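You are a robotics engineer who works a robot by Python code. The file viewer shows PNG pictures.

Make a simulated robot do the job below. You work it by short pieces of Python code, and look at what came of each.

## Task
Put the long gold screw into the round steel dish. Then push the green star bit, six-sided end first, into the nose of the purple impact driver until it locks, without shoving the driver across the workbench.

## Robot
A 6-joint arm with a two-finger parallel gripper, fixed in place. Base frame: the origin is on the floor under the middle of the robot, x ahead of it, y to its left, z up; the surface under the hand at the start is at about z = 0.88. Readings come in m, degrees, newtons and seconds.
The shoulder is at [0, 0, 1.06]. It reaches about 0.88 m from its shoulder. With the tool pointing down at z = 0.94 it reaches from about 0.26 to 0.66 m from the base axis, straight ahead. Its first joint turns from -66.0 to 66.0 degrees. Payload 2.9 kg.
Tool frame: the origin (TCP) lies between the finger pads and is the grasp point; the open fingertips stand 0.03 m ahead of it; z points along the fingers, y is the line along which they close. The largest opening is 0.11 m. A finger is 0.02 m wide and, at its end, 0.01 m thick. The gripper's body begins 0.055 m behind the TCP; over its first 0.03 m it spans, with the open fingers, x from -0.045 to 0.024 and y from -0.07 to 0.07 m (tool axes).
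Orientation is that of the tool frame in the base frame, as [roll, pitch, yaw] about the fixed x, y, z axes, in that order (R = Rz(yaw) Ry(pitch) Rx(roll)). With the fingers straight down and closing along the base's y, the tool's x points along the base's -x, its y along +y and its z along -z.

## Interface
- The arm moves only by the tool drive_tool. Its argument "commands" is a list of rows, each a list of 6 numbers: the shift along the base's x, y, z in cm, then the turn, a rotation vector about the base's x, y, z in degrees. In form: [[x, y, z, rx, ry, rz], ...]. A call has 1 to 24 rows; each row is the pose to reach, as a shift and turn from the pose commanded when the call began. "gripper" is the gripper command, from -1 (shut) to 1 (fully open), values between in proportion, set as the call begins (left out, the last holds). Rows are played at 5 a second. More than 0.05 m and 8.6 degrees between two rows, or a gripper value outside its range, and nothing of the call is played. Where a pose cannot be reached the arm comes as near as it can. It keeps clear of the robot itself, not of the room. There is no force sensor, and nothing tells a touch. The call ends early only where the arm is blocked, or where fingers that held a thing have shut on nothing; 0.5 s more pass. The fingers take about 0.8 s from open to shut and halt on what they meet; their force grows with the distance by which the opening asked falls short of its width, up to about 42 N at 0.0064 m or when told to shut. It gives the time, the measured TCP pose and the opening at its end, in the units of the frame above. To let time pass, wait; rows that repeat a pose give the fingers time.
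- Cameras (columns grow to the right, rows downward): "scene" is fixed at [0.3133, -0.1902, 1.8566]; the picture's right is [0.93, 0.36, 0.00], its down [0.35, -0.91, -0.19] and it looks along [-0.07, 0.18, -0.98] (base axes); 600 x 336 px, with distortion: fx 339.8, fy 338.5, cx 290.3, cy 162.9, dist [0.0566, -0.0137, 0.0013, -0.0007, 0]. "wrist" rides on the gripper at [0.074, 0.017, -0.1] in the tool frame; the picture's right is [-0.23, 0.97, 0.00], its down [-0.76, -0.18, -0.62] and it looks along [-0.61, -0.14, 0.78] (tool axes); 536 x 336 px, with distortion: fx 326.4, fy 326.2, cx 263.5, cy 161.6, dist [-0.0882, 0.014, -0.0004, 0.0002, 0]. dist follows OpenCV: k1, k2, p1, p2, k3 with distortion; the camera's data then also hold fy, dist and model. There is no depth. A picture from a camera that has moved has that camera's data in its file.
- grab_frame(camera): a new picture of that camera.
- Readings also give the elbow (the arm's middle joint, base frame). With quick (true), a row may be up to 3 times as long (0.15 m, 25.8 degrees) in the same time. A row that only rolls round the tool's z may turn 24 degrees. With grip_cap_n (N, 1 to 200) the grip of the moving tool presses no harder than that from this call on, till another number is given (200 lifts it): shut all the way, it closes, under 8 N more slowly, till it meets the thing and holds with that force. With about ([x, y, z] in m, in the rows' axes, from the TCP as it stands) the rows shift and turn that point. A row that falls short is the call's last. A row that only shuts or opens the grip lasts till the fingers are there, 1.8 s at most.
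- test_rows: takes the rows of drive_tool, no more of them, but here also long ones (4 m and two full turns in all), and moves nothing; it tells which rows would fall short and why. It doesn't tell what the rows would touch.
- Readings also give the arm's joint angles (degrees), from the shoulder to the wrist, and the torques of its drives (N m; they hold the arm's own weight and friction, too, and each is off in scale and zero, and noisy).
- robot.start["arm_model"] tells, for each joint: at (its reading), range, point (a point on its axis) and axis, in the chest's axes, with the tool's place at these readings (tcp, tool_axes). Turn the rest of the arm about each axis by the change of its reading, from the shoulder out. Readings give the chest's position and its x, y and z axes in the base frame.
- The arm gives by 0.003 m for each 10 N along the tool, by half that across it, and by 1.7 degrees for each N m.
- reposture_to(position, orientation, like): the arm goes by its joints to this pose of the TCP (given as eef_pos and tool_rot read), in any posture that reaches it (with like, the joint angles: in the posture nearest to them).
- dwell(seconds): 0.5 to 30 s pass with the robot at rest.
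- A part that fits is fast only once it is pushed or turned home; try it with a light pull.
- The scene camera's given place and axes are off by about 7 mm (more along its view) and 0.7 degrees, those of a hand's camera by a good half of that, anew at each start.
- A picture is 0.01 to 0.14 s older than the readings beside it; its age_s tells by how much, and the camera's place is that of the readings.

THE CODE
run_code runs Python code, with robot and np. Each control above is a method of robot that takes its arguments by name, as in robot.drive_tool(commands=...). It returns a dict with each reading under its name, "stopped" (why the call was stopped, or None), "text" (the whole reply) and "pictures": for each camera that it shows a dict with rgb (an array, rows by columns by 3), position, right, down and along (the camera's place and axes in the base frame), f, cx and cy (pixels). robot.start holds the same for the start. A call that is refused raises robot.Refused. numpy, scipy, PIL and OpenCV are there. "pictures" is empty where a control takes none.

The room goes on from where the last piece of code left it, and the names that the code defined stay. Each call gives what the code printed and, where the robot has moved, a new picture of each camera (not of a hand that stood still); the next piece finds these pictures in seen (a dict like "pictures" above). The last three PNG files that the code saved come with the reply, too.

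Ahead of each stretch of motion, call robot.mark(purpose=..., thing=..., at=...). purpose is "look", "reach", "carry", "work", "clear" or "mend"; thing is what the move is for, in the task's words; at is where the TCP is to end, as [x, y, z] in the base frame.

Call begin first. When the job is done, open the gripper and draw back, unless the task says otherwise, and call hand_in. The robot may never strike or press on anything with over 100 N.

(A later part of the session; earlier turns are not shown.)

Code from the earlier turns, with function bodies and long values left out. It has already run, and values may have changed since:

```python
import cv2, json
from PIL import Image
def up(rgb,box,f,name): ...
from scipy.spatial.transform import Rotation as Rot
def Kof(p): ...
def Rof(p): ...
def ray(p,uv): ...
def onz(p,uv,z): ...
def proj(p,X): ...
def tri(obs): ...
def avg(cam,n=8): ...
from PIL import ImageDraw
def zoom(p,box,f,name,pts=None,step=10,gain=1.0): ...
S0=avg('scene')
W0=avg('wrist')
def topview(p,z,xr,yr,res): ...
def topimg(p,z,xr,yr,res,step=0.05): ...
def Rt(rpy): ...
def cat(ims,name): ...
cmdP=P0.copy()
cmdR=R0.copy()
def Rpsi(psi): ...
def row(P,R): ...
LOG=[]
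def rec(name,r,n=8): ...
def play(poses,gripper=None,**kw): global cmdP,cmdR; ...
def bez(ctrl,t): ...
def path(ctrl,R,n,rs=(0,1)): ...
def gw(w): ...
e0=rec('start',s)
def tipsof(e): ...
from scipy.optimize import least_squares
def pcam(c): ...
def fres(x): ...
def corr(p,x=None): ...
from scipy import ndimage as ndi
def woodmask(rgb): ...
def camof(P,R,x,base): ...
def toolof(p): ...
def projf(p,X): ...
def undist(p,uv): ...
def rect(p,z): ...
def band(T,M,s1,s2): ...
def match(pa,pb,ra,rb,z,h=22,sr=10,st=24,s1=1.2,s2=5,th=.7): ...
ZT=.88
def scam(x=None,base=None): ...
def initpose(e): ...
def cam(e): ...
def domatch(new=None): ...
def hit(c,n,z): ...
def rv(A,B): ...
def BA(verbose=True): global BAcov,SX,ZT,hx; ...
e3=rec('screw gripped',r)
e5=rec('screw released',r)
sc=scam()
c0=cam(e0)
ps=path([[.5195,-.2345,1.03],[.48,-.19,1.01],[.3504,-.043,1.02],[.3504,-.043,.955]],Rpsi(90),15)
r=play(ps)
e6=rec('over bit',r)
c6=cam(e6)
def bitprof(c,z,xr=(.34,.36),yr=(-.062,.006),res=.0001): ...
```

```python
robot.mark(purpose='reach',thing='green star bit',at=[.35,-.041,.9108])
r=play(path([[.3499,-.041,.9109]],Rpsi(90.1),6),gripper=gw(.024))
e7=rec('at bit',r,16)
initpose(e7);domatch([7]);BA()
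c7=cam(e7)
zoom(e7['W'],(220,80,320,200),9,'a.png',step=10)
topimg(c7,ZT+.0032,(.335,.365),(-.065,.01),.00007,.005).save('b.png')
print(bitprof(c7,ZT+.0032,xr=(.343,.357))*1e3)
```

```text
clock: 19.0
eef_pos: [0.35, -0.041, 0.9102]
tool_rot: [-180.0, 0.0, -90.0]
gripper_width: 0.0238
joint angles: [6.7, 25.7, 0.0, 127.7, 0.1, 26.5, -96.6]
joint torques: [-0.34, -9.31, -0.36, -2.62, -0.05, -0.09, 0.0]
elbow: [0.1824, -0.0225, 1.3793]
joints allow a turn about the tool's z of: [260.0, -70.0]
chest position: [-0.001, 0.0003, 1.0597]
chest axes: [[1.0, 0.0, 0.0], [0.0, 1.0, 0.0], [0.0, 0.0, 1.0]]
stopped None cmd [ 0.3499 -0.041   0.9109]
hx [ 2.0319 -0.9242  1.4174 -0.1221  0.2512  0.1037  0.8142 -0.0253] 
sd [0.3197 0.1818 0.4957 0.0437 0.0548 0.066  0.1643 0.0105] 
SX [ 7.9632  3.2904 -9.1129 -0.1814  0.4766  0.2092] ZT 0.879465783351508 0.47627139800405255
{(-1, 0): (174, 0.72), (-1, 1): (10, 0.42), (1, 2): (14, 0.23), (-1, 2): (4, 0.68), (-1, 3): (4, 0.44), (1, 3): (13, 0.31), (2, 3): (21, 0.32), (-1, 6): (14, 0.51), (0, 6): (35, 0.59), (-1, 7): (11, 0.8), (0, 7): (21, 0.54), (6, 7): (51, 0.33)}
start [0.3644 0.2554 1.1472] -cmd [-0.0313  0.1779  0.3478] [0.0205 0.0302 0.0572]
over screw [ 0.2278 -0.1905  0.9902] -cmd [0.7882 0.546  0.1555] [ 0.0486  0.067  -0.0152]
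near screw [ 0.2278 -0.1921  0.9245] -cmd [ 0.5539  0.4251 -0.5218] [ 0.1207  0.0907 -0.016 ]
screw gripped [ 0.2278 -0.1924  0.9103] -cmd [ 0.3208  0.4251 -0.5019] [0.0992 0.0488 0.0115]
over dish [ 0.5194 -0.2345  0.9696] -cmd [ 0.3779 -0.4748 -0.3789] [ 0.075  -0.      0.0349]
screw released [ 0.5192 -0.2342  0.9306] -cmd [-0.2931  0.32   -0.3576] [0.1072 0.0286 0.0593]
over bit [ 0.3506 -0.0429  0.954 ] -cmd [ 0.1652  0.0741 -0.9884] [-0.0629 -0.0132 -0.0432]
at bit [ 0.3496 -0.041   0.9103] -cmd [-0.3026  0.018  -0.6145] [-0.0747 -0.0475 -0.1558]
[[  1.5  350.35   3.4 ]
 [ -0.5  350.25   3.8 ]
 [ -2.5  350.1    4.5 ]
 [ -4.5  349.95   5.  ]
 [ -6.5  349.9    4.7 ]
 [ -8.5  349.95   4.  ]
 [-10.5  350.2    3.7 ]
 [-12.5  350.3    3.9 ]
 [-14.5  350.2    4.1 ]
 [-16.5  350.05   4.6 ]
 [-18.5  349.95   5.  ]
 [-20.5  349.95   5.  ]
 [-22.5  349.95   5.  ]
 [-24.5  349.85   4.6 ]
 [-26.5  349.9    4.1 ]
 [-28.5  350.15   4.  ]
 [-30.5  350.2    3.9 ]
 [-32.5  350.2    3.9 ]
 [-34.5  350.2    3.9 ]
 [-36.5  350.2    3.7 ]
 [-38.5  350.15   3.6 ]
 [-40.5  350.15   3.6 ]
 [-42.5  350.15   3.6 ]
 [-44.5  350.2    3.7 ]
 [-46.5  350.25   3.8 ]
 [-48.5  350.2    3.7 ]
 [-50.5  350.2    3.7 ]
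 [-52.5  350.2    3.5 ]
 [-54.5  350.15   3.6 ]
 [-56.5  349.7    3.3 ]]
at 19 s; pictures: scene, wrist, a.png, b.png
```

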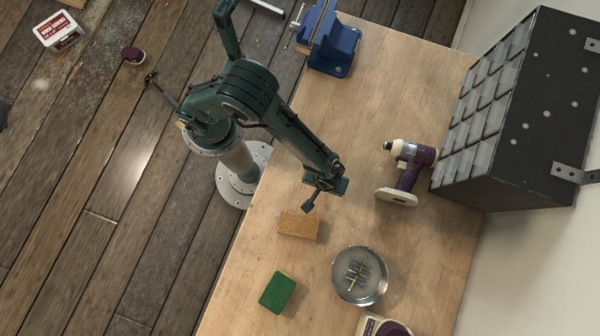

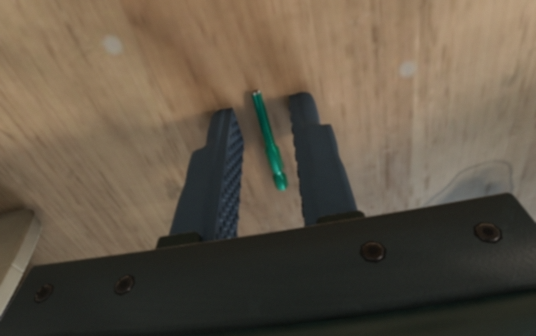

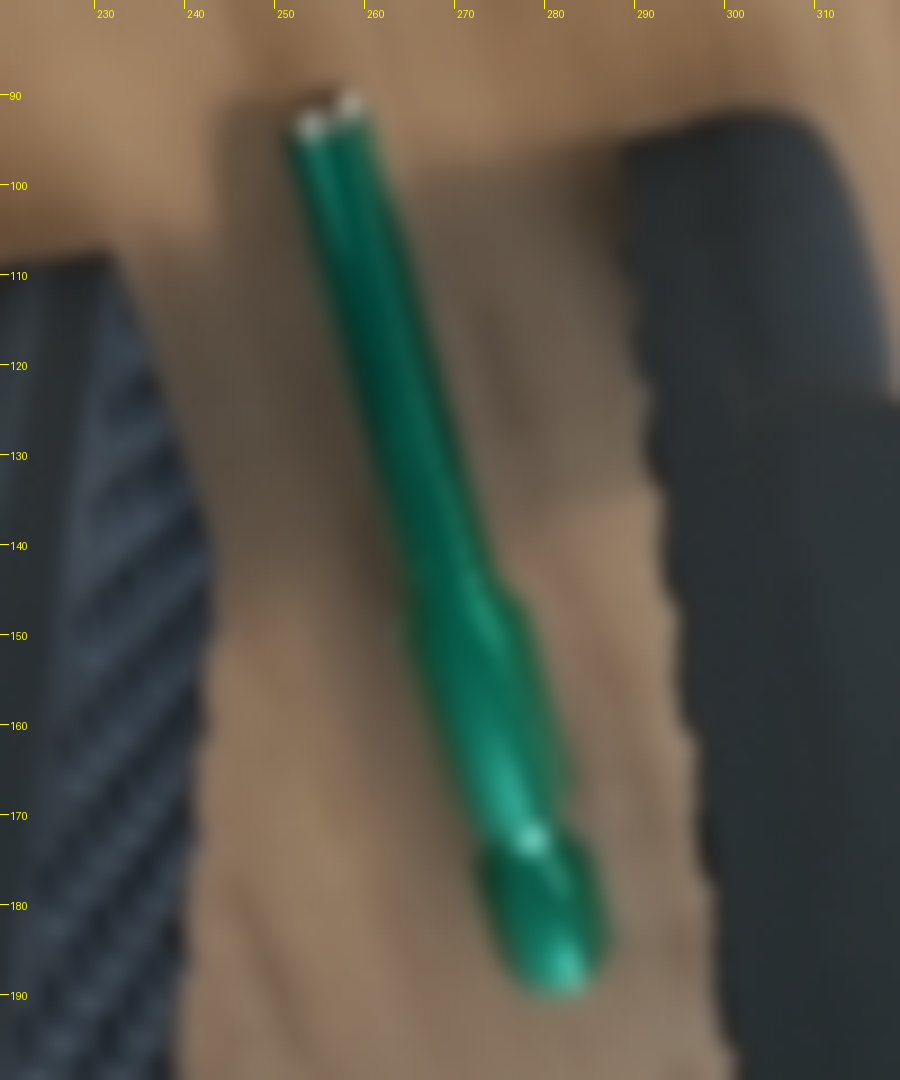

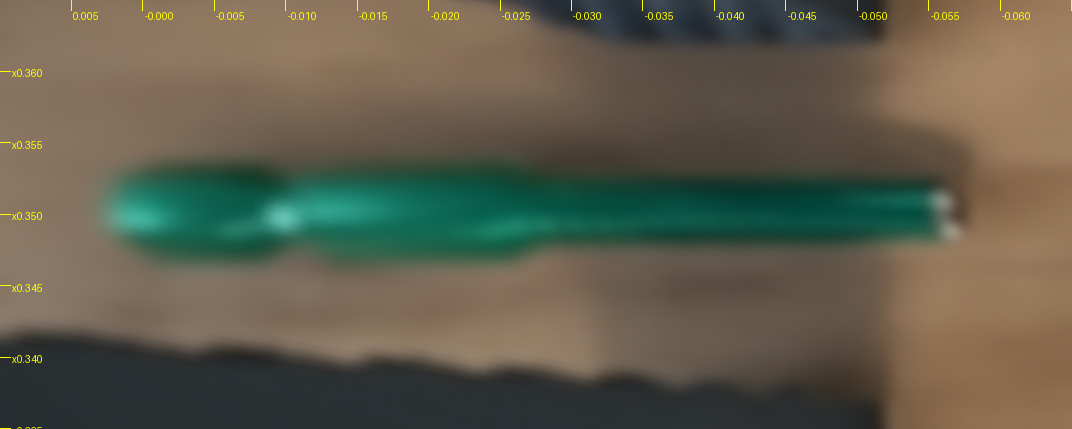

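```python
r=play([(cmdP,cmdR)],gripper=-1,grip_cap_n=40)
e8=rec('bit gripped',r,16)
initpose(e8);domatch([8]);BA(False)
c8=cam(e8)
cat([zoom(e7['W'],(235,80,285,135),12,None,gain=1.5),zoom(e8['W'],(235,80,285,135),12,None,gain=1.5)],'a.png')
```

```text
clock: 20.0
eef_pos: [0.35, -0.0409, 0.9101]
tool_rot: [-179.9, 0.0, -90.0]
gripper_width: 0.0026
joint angles: [6.7, 25.7, 0.0, 127.7, 0.1, 26.5, -96.6]
joint torques: [-0.51, -9.02, -0.49, -3.19, -0.05, 0.02, -0.08]
elbow: [0.1861, -0.0211, 1.3787]
joints allow a turn about the tool's z of: [260.0, -70.0]
chest position: [-0.001, 0.0003, 1.0597]
chest axes: [[1.0, 0.0, 0.0], [0.0, 1.0, 0.0], [0.0, 0.0, 1.0]]
stopped None cmd [ 0.3499 -0.041   0.9109]
hx [ 2.0627 -0.9154  1.4631 -0.1202  0.2337  0.1041  0.8084 -0.0252] 
sd [0.3073 0.1741 0.4837 0.04   0.05   0.0642 0.1613 0.0105] 
SX [ 7.7053  3.5915 -9.034  -0.1948  0.4589  0.2076] ZT 0.8794598419431024 0.45958908544249955
start [0.3644 0.2554 1.1472] -cmd [-0.0318  0.248   0.3468] [0.0234 0.0363 0.0592]
over screw [ 0.2278 -0.1904  0.9902] -cmd [0.8074 0.5722 0.1754] [ 0.0505  0.0646 -0.0131]
near screw [ 0.2278 -0.192   0.9245] -cmd [ 0.5869  0.4721 -0.5012] [ 0.1208  0.0907 -0.0132]
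screw gripped [ 0.2279 -0.1923  0.9103] -cmd [ 0.356   0.4762 -0.4817] [0.0987 0.0492 0.0145]
over dish [ 0.5194 -0.2345  0.9696] -cmd [ 0.3779 -0.4748 -0.3752] [ 0.075  -0.      0.0349]
screw released [ 0.5192 -0.2342  0.9306] -cmd [-0.2931  0.32   -0.3539] [0.1072 0.0286 0.0593]
over bit [ 0.3506 -0.0429  0.954 ] -cmd [ 0.2137  0.07   -0.9701] [-0.0498 -0.0146 -0.02  ]
at bit [ 0.3496 -0.041   0.9103] -cmd [-0.2525  0.0423 -0.5958] [-0.0718 -0.0488 -0.1327]
bit gripped [ 0.3496 -0.0409  0.9102] -cmd [-0.2905  0.0901 -0.6679] [-0.0725 -0.0538 -0.1292]
at 20 s; pictures: scene, wrist, a.png
```

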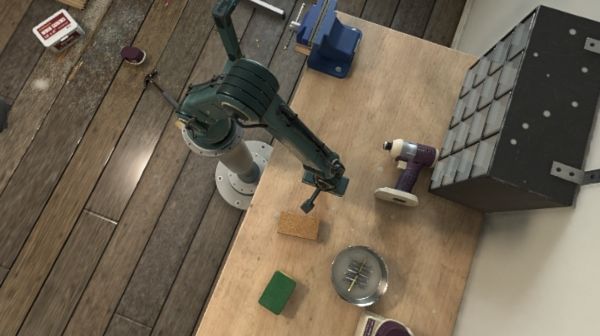

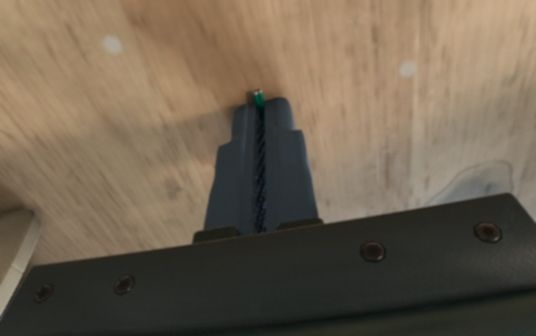

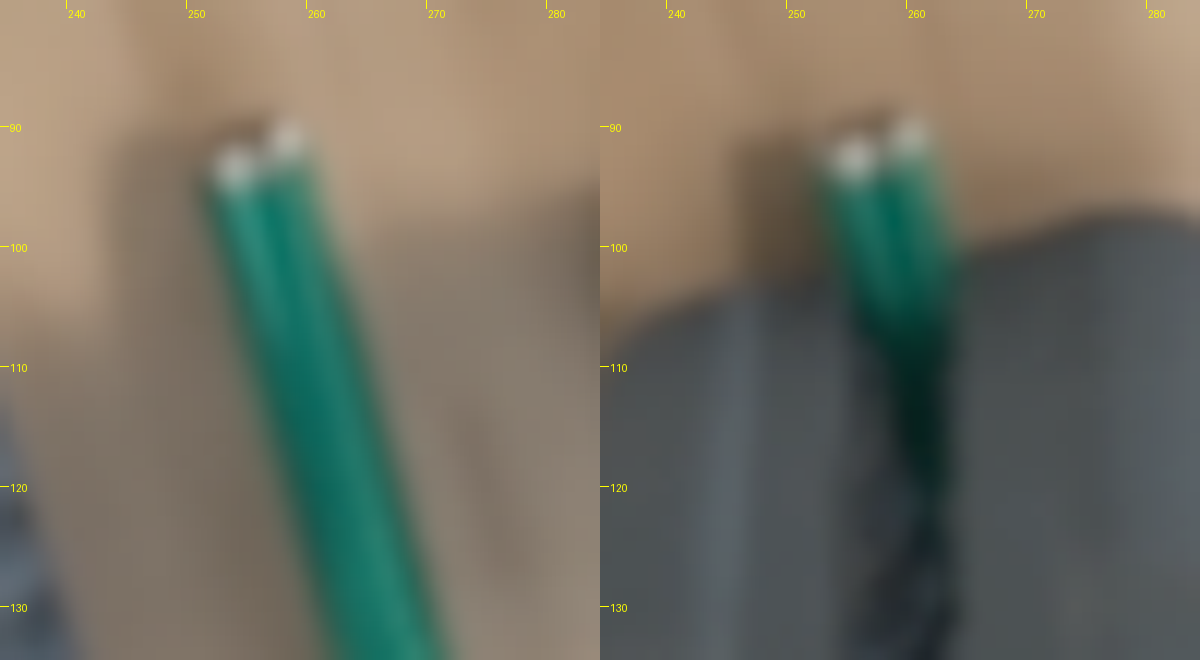

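```python
sc=scam();c0=cam(e0)
N0,_=tri([(sc,(383.3,145)),(c0,(184.8,125.5))]);print(N0,_)
print(tri([(sc,(390.8,146.6)),(c0,(191.5,138.3))]))
cat([topimg(sc,.909,(.45,.65),(-.03,.2),.0003,.02),topimg(c0,.909,(.45,.65),(-.03,.2),.0003,.02)],'a.png')
for c,e in ((c7,e7),(c8,e8)):
    uv=(256.3,92.3) if e is e7 else (258.0,91.7)
    X=onz(cam(e),uv,ZT+.0032);print(e['eR'].T@(X-e['eP']))
c3=cam(e3)
for uv,h in (((241.5,38),.0045),((259.5,102),.0036)):
    X=onz(c3,uv,ZT+h);print('screw',e3['eR'].T@(X-e3['eP']))
```

```text
[0.4735 0.1287 0.9041] [0.001, 0.001]
(array([0.4936, 0.1308, 0.9057]), [0.0, 0.0])
[ 0.0152 -0.0003  0.0277]
[0.0154 0.0005 0.0276]
screw [ 0.0395 -0.      0.0263]
screw [0.0106 0.     0.0272]
at 20 s; pictures: a.png
```

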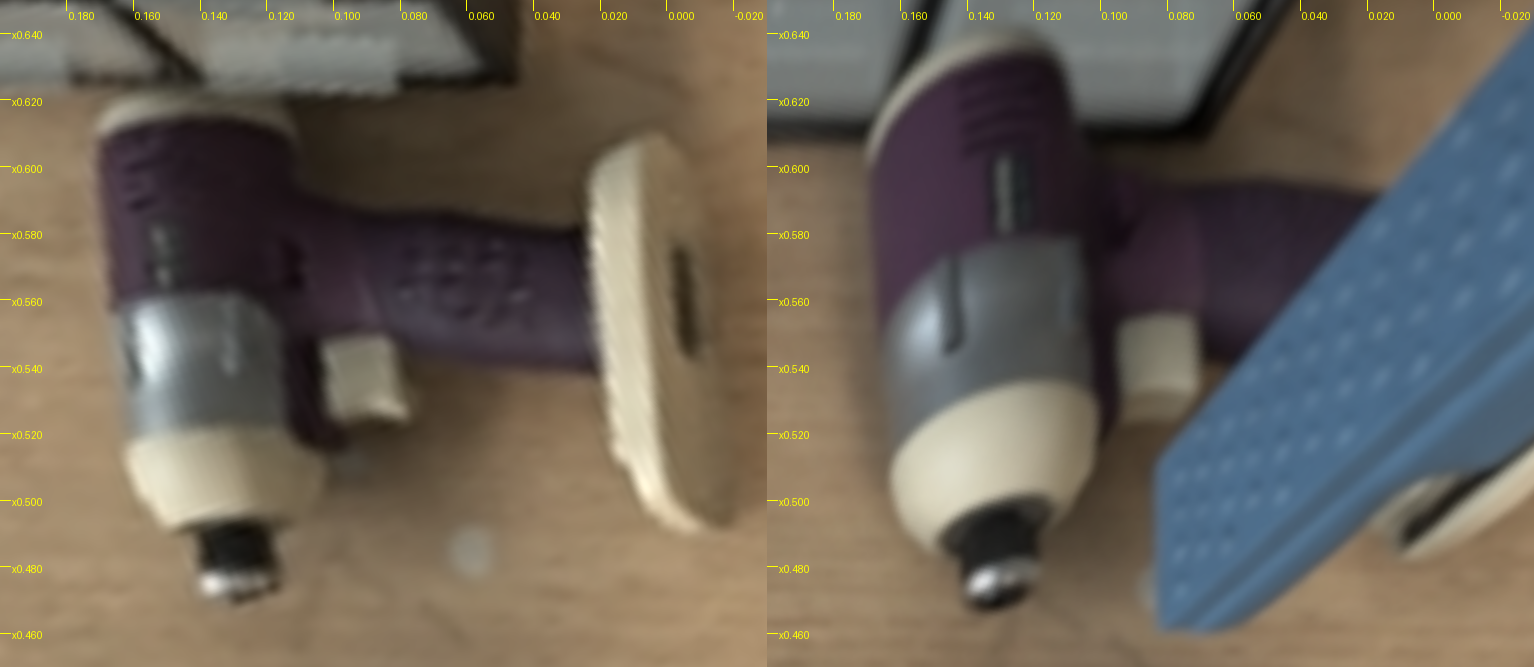

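```python
def edge1(img,p0,p1,n=60):
    p0=np.array(p0,float);p1=np.array(p1,float);t=np.linspace(0,1,n);P=p0+t[:,None]*(p1-p0)
    v=np.stack([ndi.map_coordinates(img[...,k],[P[:,1],P[:,0]],order=3) for k in range(3)],1)
    g=np.linalg.norm(np.gradient(v,axis=0),axis=1);w=np.clip(g-.6*g.max(),0,None)
    return (w@P)/w.sum()
for e in (e3,e8): print([edge1(e['W']['flt'],a,b)[0].round(2) for a,b in [((228,120),(238,120)),((287,115),(297,115)),((209,170),(219,170)),((302,160),(312,160))]])
robot.mark(purpose='carry',thing='green star bit',at=[.426,.1245,.936])
ps=path([[.3499,-.041,.985],[.365,.02,.97],[.398,.088,.95]],Rpsi(5),18,rs=(.02,1))
print(np.array([np.r_[p,rv(R,cmdR)[2]] for p,R in ps]))
r=play(ps)
e9=rec('before nose',r,16)
initpose(e9);domatch([9]);BA()
c9=cam(e9);u=proj(c9,[.4725,.1287,.908])[0].astype(int)
zoom(e9['W'],(u[0]-35,u[1]-30,u[0]+45,u[1]+50),12,'a.png',gain=1.8)
```

```text
[np.float64(232.38), np.float64(291.13), np.float64(214.6), np.float64(307.19)]
[np.float64(232.11), np.float64(291.86), np.float64(214.46), np.float64(306.22)]
[[  0.3499  -0.041    0.9122  -0.    ]
 [  0.3499  -0.0409   0.9162  -0.8817]
 [  0.35    -0.0404   0.9226  -4.0802]
 [  0.3504  -0.0391   0.9313  -8.4212]
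 [  0.3512  -0.0359   0.9416 -13.7728]
 [  0.353   -0.0295   0.9522 -19.9724]
 [  0.3561  -0.0191   0.9606 -26.8317]
 [  0.3603  -0.0058   0.9651 -34.1421]
 [  0.3652   0.0086   0.9663 -41.6816]
 [  0.3703   0.0229   0.9654 -49.2212]
 [  0.3755   0.0366   0.9633 -56.5316]
 [  0.3806   0.0492   0.9606 -63.3908]
 [  0.3854   0.0604   0.9578 -69.5904]
 [  0.3896   0.07     0.9552 -74.942 ]
 [  0.3931   0.0777   0.953  -79.283 ]
 [  0.3958   0.0834   0.9514 -82.4816]
 [  0.3974   0.0868   0.9503 -84.4404]
 [  0.398    0.088    0.95   -85.1   ]]
clock: 24.0
eef_pos: [0.3988, 0.087, 0.9498]
tool_rot: [-179.9, 0.0, -174.9]
gripper_width: 0.0026
joint angles: [-12.5, 26.3, 0.0, 114.9, 0.2, 38.9, 7.3]
joint torques: [-0.51, -10.55, -0.02, -3.49, 0.02, -0.09, -0.04]
elbow: [0.184, 0.0423, 1.3782]
joints allow a turn about the tool's z of: [160.0, -180.0]
chest position: [-0.001, 0.0003, 1.0597]
chest axes: [[1.0, 0.0, 0.0], [0.0, 1.0, 0.0], [0.0, 0.0, 1.0]]
stopped None cmd [0.398 0.088 0.95 ]
hx [ 2.0764 -0.9154  1.423  -0.1212  0.2411  0.1059  0.8191 -0.0247] 
sd [0.2723 0.1542 0.4476 0.0327 0.0362 0.0602 0.1521 0.0103] 
SX [ 7.7974  3.0279 -9.2369 -0.1642  0.4633  0.1921] ZT 0.8794815519251655 0.4207689138824522
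{(-1, 0): (174, 0.71), (-1, 1): (10, 0.49), (1, 2): (14, 0.23), (-1, 2): (4, 0.7), (-1, 3): (4, 0.38), (1, 3): (13, 0.32), (2, 3): (21, 0.32), (-1, 6): (14, 0.54), (0, 6): (35, 0.63), (-1, 7): (11, 0.84), (0, 7): (21, 0.39), (6, 7): (51, 0.33), (-1, 8): (15, 0.9), (0, 8): (29, 0.59), (6, 8): (56, 0.39), (7, 8): (58, 0.17), (-1, 9): (56, 0.7), (0, 9): (124, 0.46), (6, 9): (58, 0.48), (7, 9): (39, 0.47), (8, 9): (48, 0.45)}
start [0.3646 0.2553 1.1474] -cmd [0.2095 0.1289 0.4666] [0.0356 0.0523 0.046 ]
over screw [ 0.2278 -0.1904  0.9902] -cmd [0.8393 0.5818 0.1676] [ 0.0518  0.0685 -0.0148]
near screw [ 0.2278 -0.192   0.9245] -cmd [ 0.6075  0.476  -0.5091] [ 0.1221  0.0929 -0.0146]
screw gripped [ 0.2279 -0.1923  0.9103] -cmd [ 0.3756  0.4795 -0.4911] [0.0998 0.0507 0.013 ]
over dish [ 0.5194 -0.2345  0.9696] -cmd [ 0.3779 -0.4748 -0.3672] [ 0.075  -0.      0.0349]
screw released [ 0.5192 -0.2342  0.9307] -cmd [-0.2931  0.32   -0.346 ] [0.1072 0.0286 0.0593]
over bit [ 0.3507 -0.043   0.954 ] -cmd [ 0.257   0.047  -0.9833] [-0.0393 -0.011  -0.0398]
at bit [ 0.3497 -0.041   0.9103] -cmd [-0.2155  0.013  -0.6086] [-0.0577 -0.0471 -0.1456]
bit gripped [ 0.3496 -0.0409  0.9102] -cmd [-0.253   0.059  -0.6801] [-0.0547 -0.0516 -0.1405]
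before nose [0.3982 0.0878 0.9497] -cmd [ 0.1699 -0.2494 -0.2916] [-0.124   0.0509  0.1636]
at 24 s; pictures: scene, wrist, a.png
```

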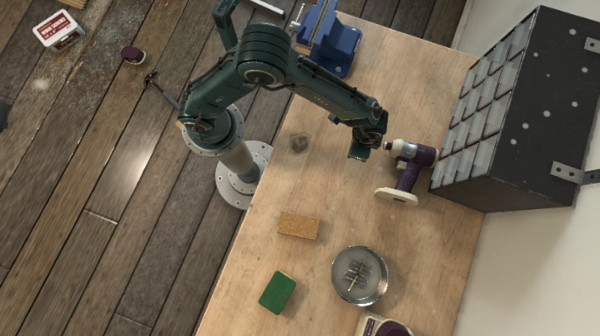

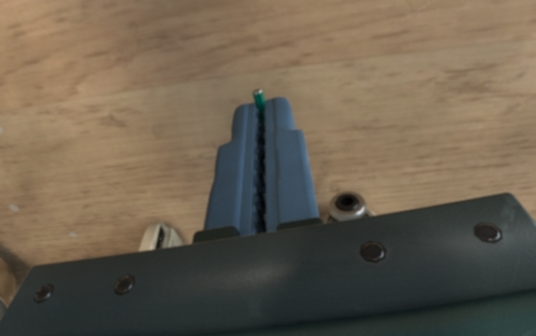

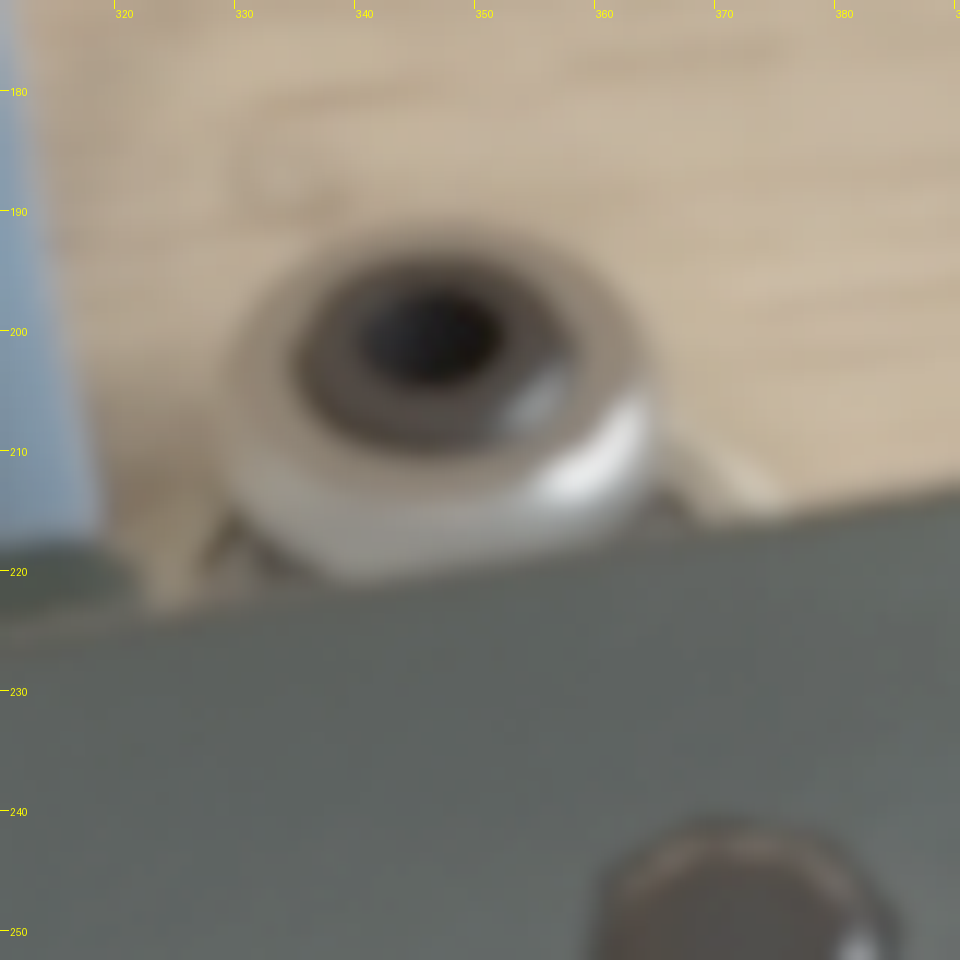

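```python
def frame(yaw,pit):
    R=Rot.from_euler('zy',[0,0]).as_matrix()
    a=np.array([np.cos(np.radians(yaw))*np.cos(np.radians(pit)),np.sin(np.radians(yaw))*np.cos(np.radians(pit)),np.sin(np.radians(pit))])
    l=np.cross([0,0,1],a);l/=np.linalg.norm(l);return a,l,np.cross(a,l)
def samp(c,X,order=3):
    uv=projf(c,X.reshape(-1,3));f=c.get('flt',c['rgb'].astype(np.float32))
    return np.stack([ndi.map_coordinates(f[...,k],[uv[:,1],uv[:,0]],order=order,mode='nearest') for k in range(3)],-1).reshape(X.shape[:-1]+(3,))
def faceimg(c,N,yaw,pit,half=.013,n=520):
    a,l,u=frame(yaw,pit);t=np.linspace(half,-half,n);U,L=np.meshgrid(t,t,indexing='ij')
    return samp(c,N+U[...,None]*u+L[...,None]*l)
c0=cam(e0);c9=cam(e9);sc=scam()
print(tri([(c9,(346.3,200.4)),(c0,(184.8,124.6))]),tri([(c9,(346.3,200.4)),(sc,(383,145))]))
N=onz(c9,(346.3,200.4),.908);print(N)
def toim(F,lo,hi,g=1): return Image.fromarray((255*np.clip((F-lo)/(hi-lo),0,1)**g).astype(np.uint8))
cat([toim(faceimg(c9,N,5,0),0,110,.7),toim(faceimg(c0,N,5,0),0,140,.7),toim(faceimg(c9,N,5,0,.007),0,45,.9)],'a.png')
print(e9['W']['flt'][192:211,335:358].mean(2).round().astype(int))
```

```text
(array([0.4736, 0.1292, 0.9038]), [0.0001, 0.0001]) (array([0.472 , 0.1282, 0.9051]), [0.0007, 0.0007])
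[0.4693 0.1283 0.908 ]
[[113 109 105 103 100  98  94  91  89  87  85  84  83  82  83  84  87  90  94  97 102 109 114]
 [116 110 101  93  88  85  81  77  75  72  70  68  67  67  68  70  73  77  80  83  88  94 102]
 [111 100  90  83  78  73  67  61  55  50  48  46  46  46  46  49  54  61  67  73  78  83  87]
 [ 96  87  80  73  66  57  48  41  36  32  29  29  29  29  29  31  36  41  49  60  69  76  80]
 [ 84  78  71  61  49  40  33  30  27  25  22  21  21  21  22  24  26  29  34  43  55  67  75]
 [ 78  72  61  47  36  30  29  27  24  20  16  14  12  11  13  17  21  24  27  31  40  54  68]
 [ 75  66  50  36  30  28  27  23  19  14  11   8   6   6   6   8  13  19  25  28  31  41  58]
 [ 71  57  41  31  29  26  23  19  15  12   9   7   6   5   4   4   6  13  21  26  28  33  47]
 [ 64  48  35  30  28  24  18  15  13  10   8   6   5   4   4   3   4   9  19  26  28  30  38]
 [ 55  40  31  29  28  23  16  13  12   9   7   6   5   4   3   3   4   8  19  27  29  30  35]
 [ 46  33  29  29  28  24  17  13  10   9   7   6   4   4   3   3   5  13  22  28  30  33  39]
 [ 44  30  28  29  28  25  20  15  11   8   6   5   4   4   4   5  12  20  26  30  34  44  51]
 [ 46  30  27  28  29  28  24  20  15  11   8   6   6   7  10  14  21  26  30  34  47  61  66]
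 [ 52  34  26  26  28  28  28  26  22  19  17  16  16  17  19  23  27  30  36  49  67  79  76]
 [ 60  42  28  25  26  28  28  28  27  26  25  25  26  26  27  28  30  36  49  68  84  87  78]
 [ 68  54  38  26  24  25  26  28  28  28  29  29  29  29  29  30  34  43  60  78  86  83  76]
 [ 75  66  53  37  28  24  24  25  26  27  28  29  29  30  30  32  37  46  60  71  76  76  76]
 [ 78  74  66  55  44  35  28  26  25  25  26  26  27  29  30  33  39  47  57  65  71  74  78]
 [ 80  77  74  69  62  54  47  41  37  35  33  32  34  36  39  43  49  57  64  69  74  81  95]]
at 24 s; pictures: a.png
```

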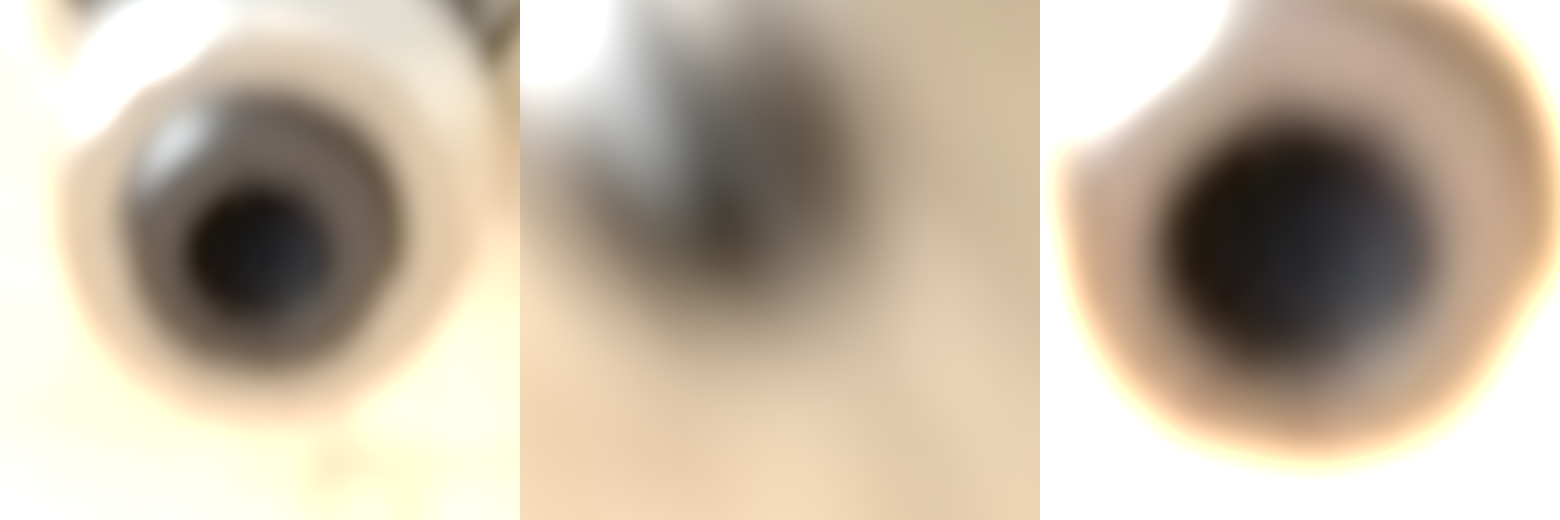

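```python
def circ(N,yaw,pit,s,r,th):
    a,l,u=frame(yaw,pit);th=np.radians(th);return N+s*1e-3*a+r*1e-3*(np.cos(th)[:,None]*u+np.sin(th)[:,None]*l)
def snap(c,pts,w=2.2):
    pts=np.array(pts,float);L=np.r_[0,np.cumsum(np.linalg.norm(np.diff(pts,axis=0),axis=1))];t=np.arange(0,L[-1]+.01,1.5)
    from scipy.interpolate import CubicSpline
    cs=CubicSpline(L,pts);P=cs(t);T=cs(t,1);Nn=np.c_[-T[:,1],T[:,0]];Nn/=np.linalg.norm(Nn,axis=1)[:,None]
    f=c.get('flt',c['rgb'].astype(np.float32))
    return np.array([edge1(f,p-w*n,p+w*n) for p,n in zip(P,Nn)])
E0={'c2':snap(c0,[(180,145),(184,146.8),(191,145),(198,141),(202.5,136),(203,133.5)]),
    'c3':snap(c0,[(181,165.5),(188,167.6),(198,166),(208,161),(215,154.5),(218.5,149)]),
    'c4':snap(c0,[(199,190.7),(206,189.3),(216,185.5),(224,181),(229,174)]),
    'c5':snap(c0,[(225,215.3),(232,212.7),(238,207.5),(241.5,201.5),(242.3,197)]),
    'silL':snap(c0,[(231.5,168),(236.5,179),(241.5,190.5)]),
    'crR':snap(c0,[(175.2,155),(176.5,159.5),(179,163.5)]),
    'crL':snap(c0,[(215.5,138),(218.3,143),(219.3,146)])}
ES={'c2':snap(sc,[(392.3,141.5),(391.6,146),(390.2,150)],1.5),
    'c3':snap(sc,[(402.7,140.5),(402.2,145),(400.8,150),(399.2,155)],1.5),
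    'c4':snap(sc,[(417,144),(416.3,149),(414.7,154)],1.5),
    'c5':snap(sc,[(435.2,149.5),(435.3,154),(433.8,160),(430.5,165)],1.5),
    'silL':snap(sc,[(418,142.8),(426,144.8),(433,147)],1.5)}
cat([zoom(W0,(165,110,255,225),9,None,np.concatenate(list(E0.values())),gain=1.5),zoom(S0,(378,130,442,175),12,None,np.concatenate(list(ES.values())),gain=1.5)],'a.png')
cat([zoom(W0,(170,114,200,144),24,None,gain=1.7,step=5),zoom(S0,(376,135,398,157),32,None,gain=1.7,step=5)],'b.png')
```

```text
at 24 s; pictures: a.png, b.png
```

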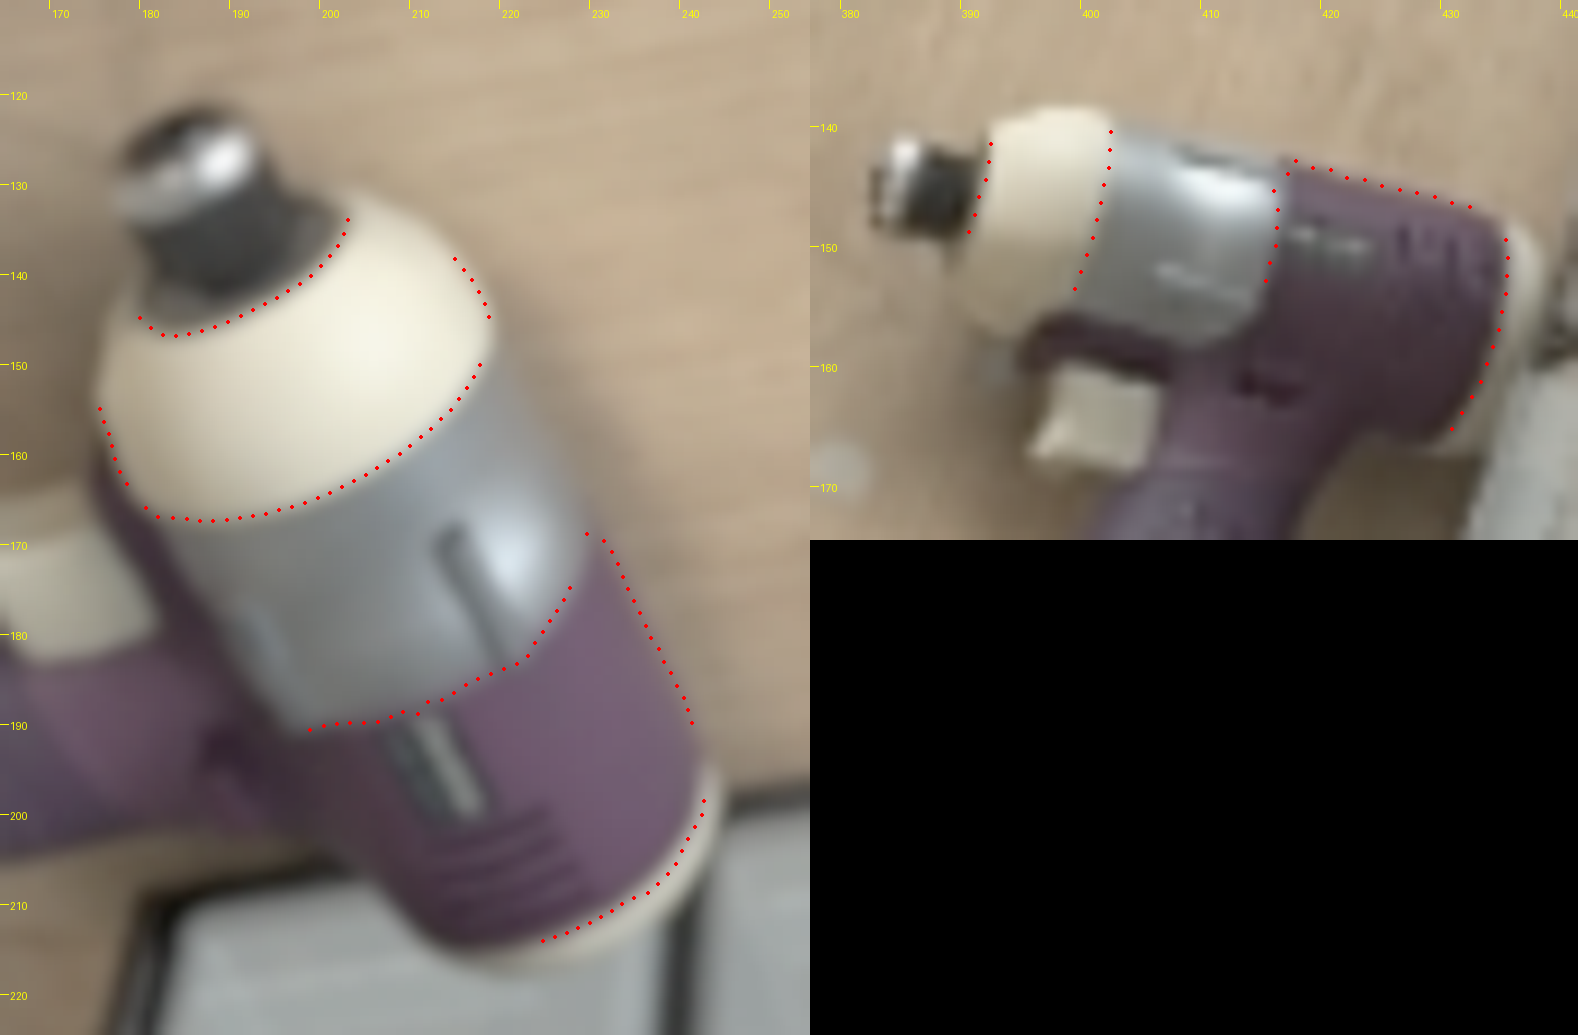

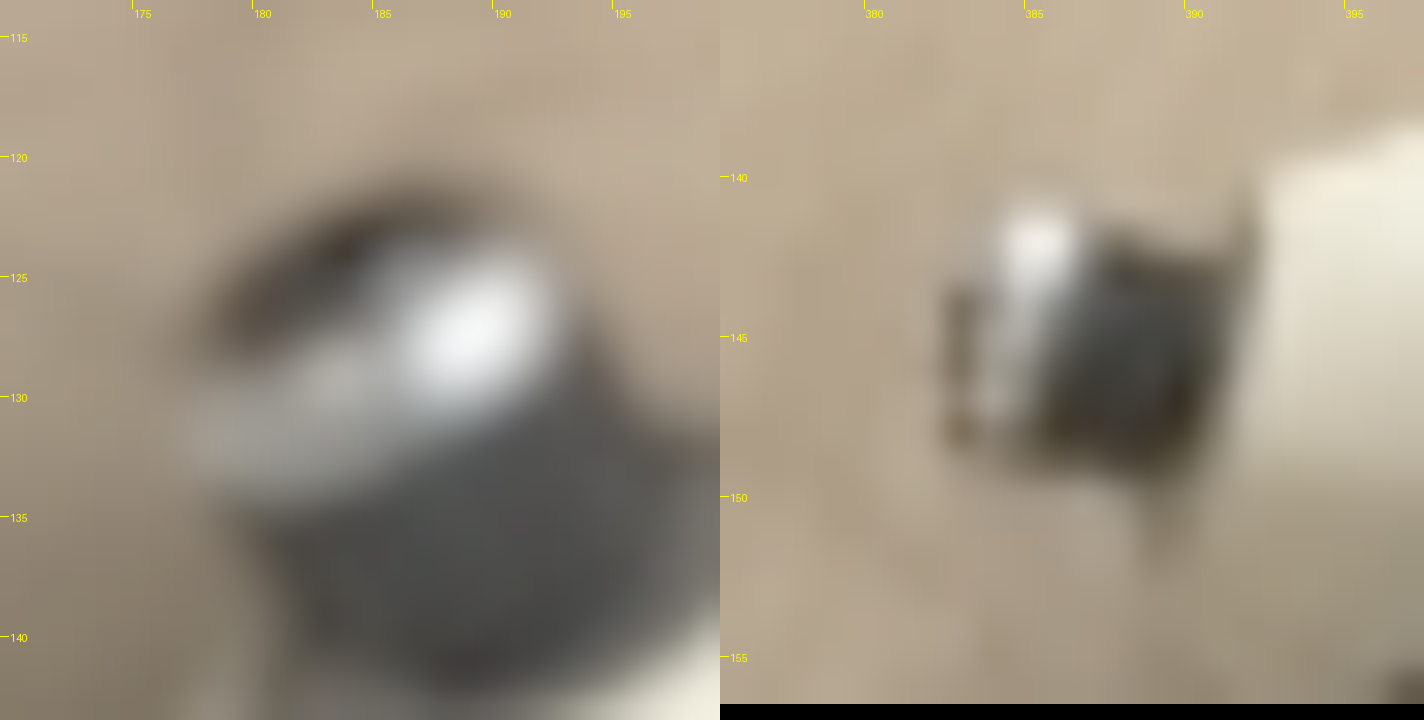

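```python
def ringpts(c,cen,ra,rb,ang,w,ths):
    o=[];A=np.radians(ang);M=np.array([[np.cos(A),-np.sin(A)],[np.sin(A),np.cos(A)]])
    for t in np.radians(ths):
        p=np.array(cen)+M@[ra*np.cos(t),rb*np.sin(t)];n=M@[np.cos(t)/ra,np.sin(t)/rb];n/=np.linalg.norm(n);o.append(edge1(c['flt'],p-w*n,p+w*n))
    return np.array(o)
E9={'hole':ringpts(c9,(346.5,200.4),6.2,4.1,-5,1.5,np.arange(0,360,15)),
    'anvF':ringpts(c9,(346.7,202),11.7,8.6,-5,2,np.arange(200,341,10)),
    'anvB':ringpts(c9,(346.7,202),11.7,8.6,-5,2,np.arange(80,171,10))}
def cres(c,pts,N,yaw,pit,s,r):
    q=projf(c,circ(N,yaw,pit,s,r,np.arange(0,360,1.)));d=pts[:,None]-q[None];i=(d**2).sum(2).argmin(1)
    T=q[(i+1)%360]-q[i-1];T/=np.linalg.norm(T,axis=1)[:,None];dd=d[np.arange(len(pts)),i];return dd[:,0]*T[:,1]-dd[:,1]*T[:,0]
names=['c2','c3','c4','c5','anvF','anvB']
def dres(x,views):
    N=x[:3]*1e-3;o=[];sr={n:x[6+2*i:8+2*i] for i,n in enumerate(names)};sr['hole']=(0,x[5]);sr['crR']=sr['c3']
    for c,E,sg in views:
        for n,pts in E.items():
            if n in sr: o.append(cres(c,pts,N,x[3],x[4],*sr[n])/sg/(2 if n=='c4' else 1))
    o.append([(sr['anvF'][0]-.4)/.4]);return np.concatenate(o)
x0=np.r_[471,128.5,906.5,5,0,3.7,21,16,47,28,86,28,140,29,.3,6.8,1.5,6.8]
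for views in ([(c0,E0,.3),(sc,ES,.4),(c9,E9,.2)],[(c0,E0,.3),(c9,E9,.2)]):
    so=least_squares(dres,x0,args=(views,),loss='soft_l1',diff_step=1e-6);sd=np.sqrt(np.diag(np.linalg.inv(so.jac.T@so.jac)));print(so.x,'\n',sd,np.std(so.fun))
zoom(e9['W'],(322,185,372,225),20,'a.png',np.concatenate(list(E9.values())),gain=2)
```

```text
[471.0037 128.6967 906.5578   4.0901  -0.6283   3.7462  21.2901  17.3038  44.4883  30.2858  83.5887  32.0314 135.4753  32.0662   0.5716   6.739    1.1538
   7.5042] 
 [0.401  0.0848 0.3756 0.3842 0.5489 0.0444 0.4084 0.5349 0.3589 0.3203 1.2908 1.6335 0.7232 1.3877 0.1912 0.1117 0.233  0.1439] 1.2053388927917872
[470.8263 128.6663 906.6943   4.1843  -2.7662   3.7039  21.3058  17.3776  44.2791  30.8634  83.1474  34.176  145.4945  25.7281   0.9231   6.7954   0.8688
   7.5819] 
 [0.413  0.0857 0.3857 0.3823 0.7815 0.0473 0.5069 0.6021 0.4042 0.3286 2.4485 2.7629 2.4155 1.5859 0.2435 0.1237 0.2877 0.1658] 1.1272483187935312
at 24 s; pictures: a.png
```

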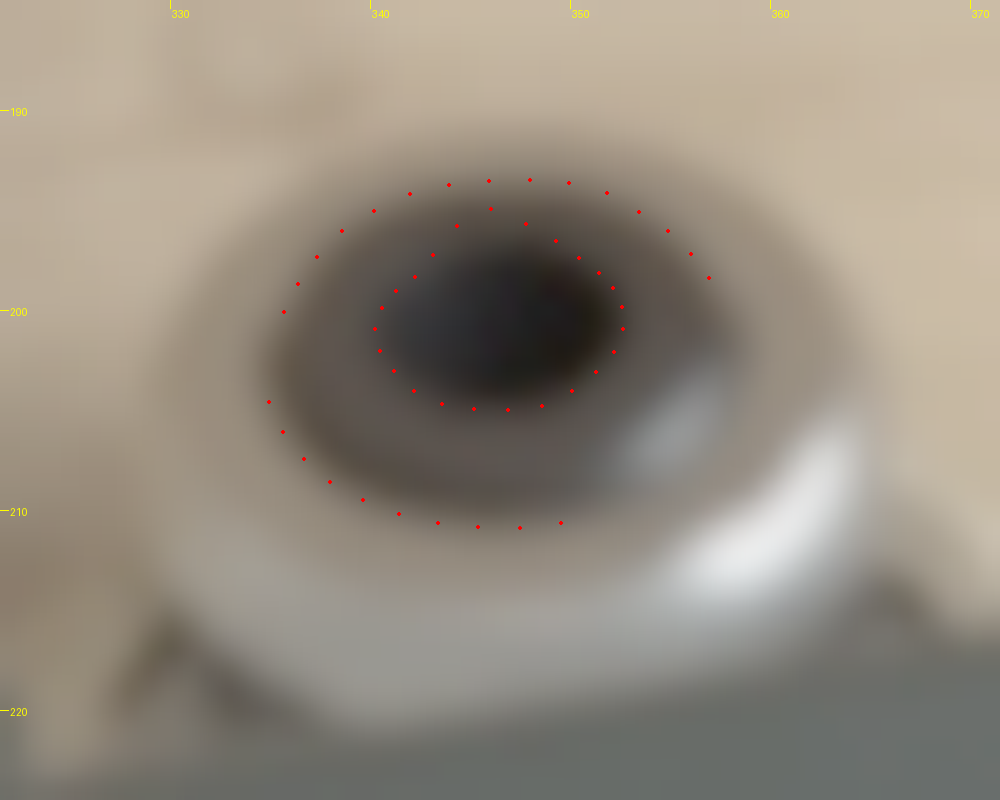

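```python
def avgw(n):
    fs=[robot.grab_frame(camera='wrist')['pictures']['wrist']['rgb'].astype(np.float32) for i in range(n)];return np.mean(fs,0),np.std(fs,0)
F9,sd9=avgw(64);print(sd9[195:208,338:355].mean())
e9['W']['flt']=F9;c9=cam(e9)
def grid(c,box,ss=4):
    x0,y0,x1,y1=box;us=x0-.5+(np.arange((x1-x0)*ss)+.5)/ss;vs=y0-.5+(np.arange((y1-y0)*ss)+.5)/ss
    U,V=np.meshgrid(us,vs);return (undist(c,np.c_[U.ravel(),V.ravel()])@Rof(c).T).reshape(U.shape+(3,))
def planeco(c,D,N,yaw,pit,s):
    a,l,u=frame(yaw,pit);o=c['position']-N-s*1e-3*a;X=o+D*(-(o@a)/(D@a))[...,None];return X@l*1e3,X@u*1e3
def sstep(d,w=.15): return np.clip(.5+d/w/2,0,1)
def down(A,sig,ss=4): A=cv2.GaussianBlur(A,(41,41),sig*ss);return A.reshape(A.shape[0]//ss,ss,A.shape[1]//ss,ss).mean((1,3))
def holefit(c,N,yaw,pit,hexa,phi=0,gam=1.0,show=None):
    u0=projf(c,N)[0].round().astype(int);box=(u0[0]-20,u0[1]-16,u0[0]+21,u0[1]+17);D=grid(c,box);I=c['flt'][box[1]:box[3],box[0]:box[2]]@np.array([.299,.587,.114])
    L,U=planeco(c,D,N,yaw,pit,0);Ld,Ud=down(L,.3),down(U,.3)
    M=(np.hypot(Ld,Ud)<5.9)&~(np.hypot(Ld-4.6,Ud-4.8)<3.6)
    def model(p):
        l,u=L-p[0],U-p[1];rr=np.hypot(l,u)
        if hexa: rr2=np.max([l*np.sin(t)+u*np.cos(t) for t in np.radians(phi+60*np.arange(6))],0)*1.05;rr=rr2
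        ins=p[3]+p[4]*l+p[5]*u+p[6]*l*l+p[15]*l*u;face=p[7]+p[8]*l+p[9]*u
        A=ins+(face-ins)*sstep(rr-p[2]);A=A+(p[10]-A)*sstep(np.hypot(l-p[14],u-p[13])-p[11])
        return down(np.clip(A,.01,None)**gam,abs(p[12]))**(1/gam)
    so=least_squares(lambda p:np.r_[(model(p)-I)[M],(p[10]-75)/10],[0,0,3.7,6,-1.5,0,.2,28,0,0,75,7.2,1.1,1,0,0],diff_step=None,x_scale=1,jac='3-point')
    if show: cat([toim(np.repeat(a[...,None],3,2),lo,hi).resize((41*12,33*12),Image.NEAREST) for a,lo,hi in ((I,0,50),(model(so.x),0,50),((model(so.x)-I)*M,-3,3))],show)
    return so.x,np.sqrt(np.mean(so.fun**2))
N=np.array([.4710,.1287,.9066])
for gam in (1,2.2):
    print('round',gam,*holefit(c9,N,4.5,0,False,gam=gam,show='a.png' if gam==1 else 'b.png'))
    for phi in range(0,60,10): print(phi,holefit(c9,N,4.5,0,True,phi,gam)[1])
```

```text
1.6878726
round 1 [ -0.0033   0.0343   3.7673   6.1082  -1.8508  -1.1611   0.0587  29.7174  -0.0402   0.0892 102.069    7.0528   0.9313   0.6181  -0.0416   0.5046] 0.7475402236718273
0 0.8878924405770622
10 0.9280064553417705
20 0.9630775637433626
30 0.9590596185424275
40 0.9465842848085175
50 0.905134691432024
round 2.2 [ 0.0762  0.0515  4.1015  5.5961 -1.7952 -1.1249  0.1914 30.28    0.0145 -0.0113 97.4764  7.1212  0.83    0.4492 -0.088   0.6237] 0.679471160677132
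0 0.9482040378153674
10 0.9728859222590032
20 0.9846243002105413
30 0.9826968119182969
40 0.9827485915710458
50 0.9408726200383002
at 24 s; pictures: a.png, b.png
```

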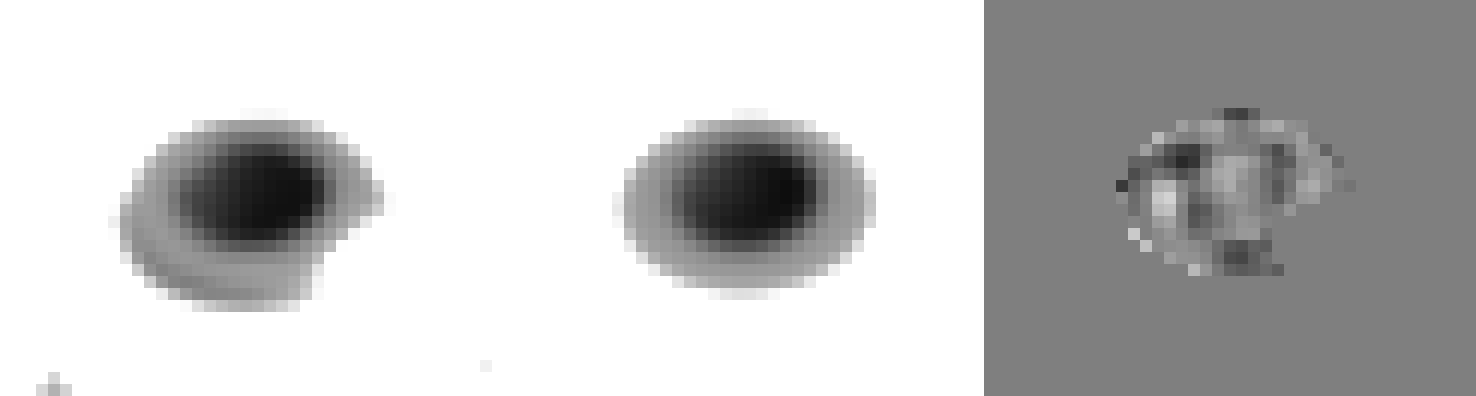

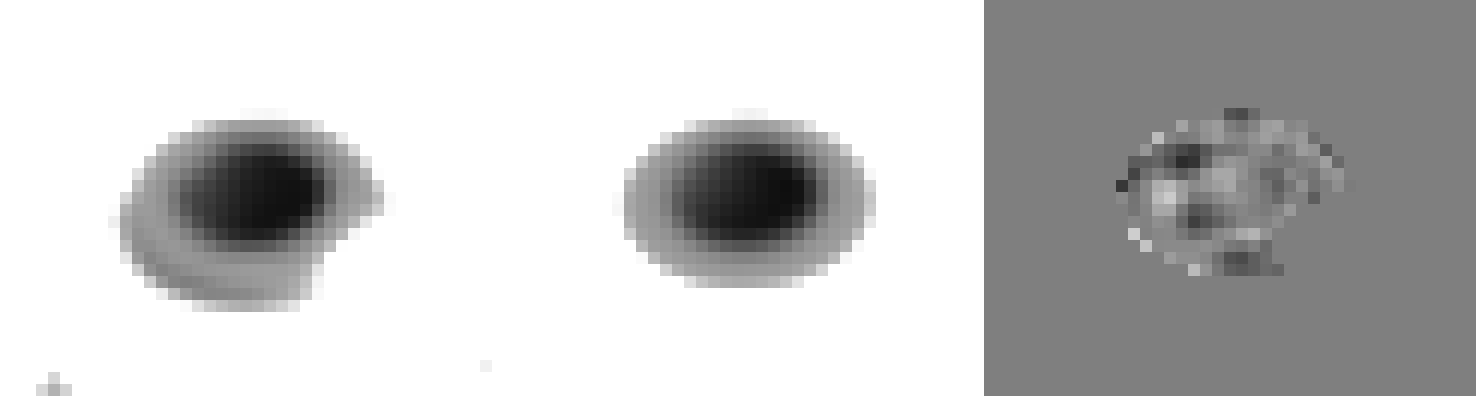

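```python
def sideimg(c,N,yaw,pit,sr=(-10,160),half=40,res=.1):
    a,l,u=frame(yaw,pit);v=c['position']-N;v-=a*(v@a);d=np.linalg.norm(v);v/=d;m=np.cross(v,a)
    S=np.arange(*sr,res);T=np.arange(half,-half-1e-6,-res);TT,SS=np.meshgrid(T,S,indexing='ij')
    return samp(c,N+SS[...,None]*1e-3*a+TT[...,None]*1e-3*m),S,T,m
def sideshow(c,N,yaw,pit,sr=(-10,160),half=40,res=.125,lines=(10,16,29)):
    F,S,T,m=sideimg(c,N,yaw,pit,sr,half,res);im=toim(F,0,255,.65);d=ImageDraw.Draw(im)
    for r_ in lines:
        for sg in (-1,1):
            y=(half-sg*r_)/res
            for x in range(0,im.width,10): d.line([x,y,x+1,y],fill=(255,0,0))
    for s_ in range(0,int(sr[1]),10): d.text(((s_-sr[0])/res,0),'|%d'%s_,fill=(255,255,0))
    print(m);return im
Sall=dict(sc);Sall['flt']=np.mean([e['S']['rgb'].astype(np.float32) for e in LOG[1:6]],0)
sideshow(c0,N,4.3,0).save('a.png');sideshow(Sall,N,4.3,0).save('b.png')
```

```text
[-0.0681  0.9059 -0.418 ]
[-0.0714  0.9489  0.3073]
at 24 s; pictures: a.png, b.png
```

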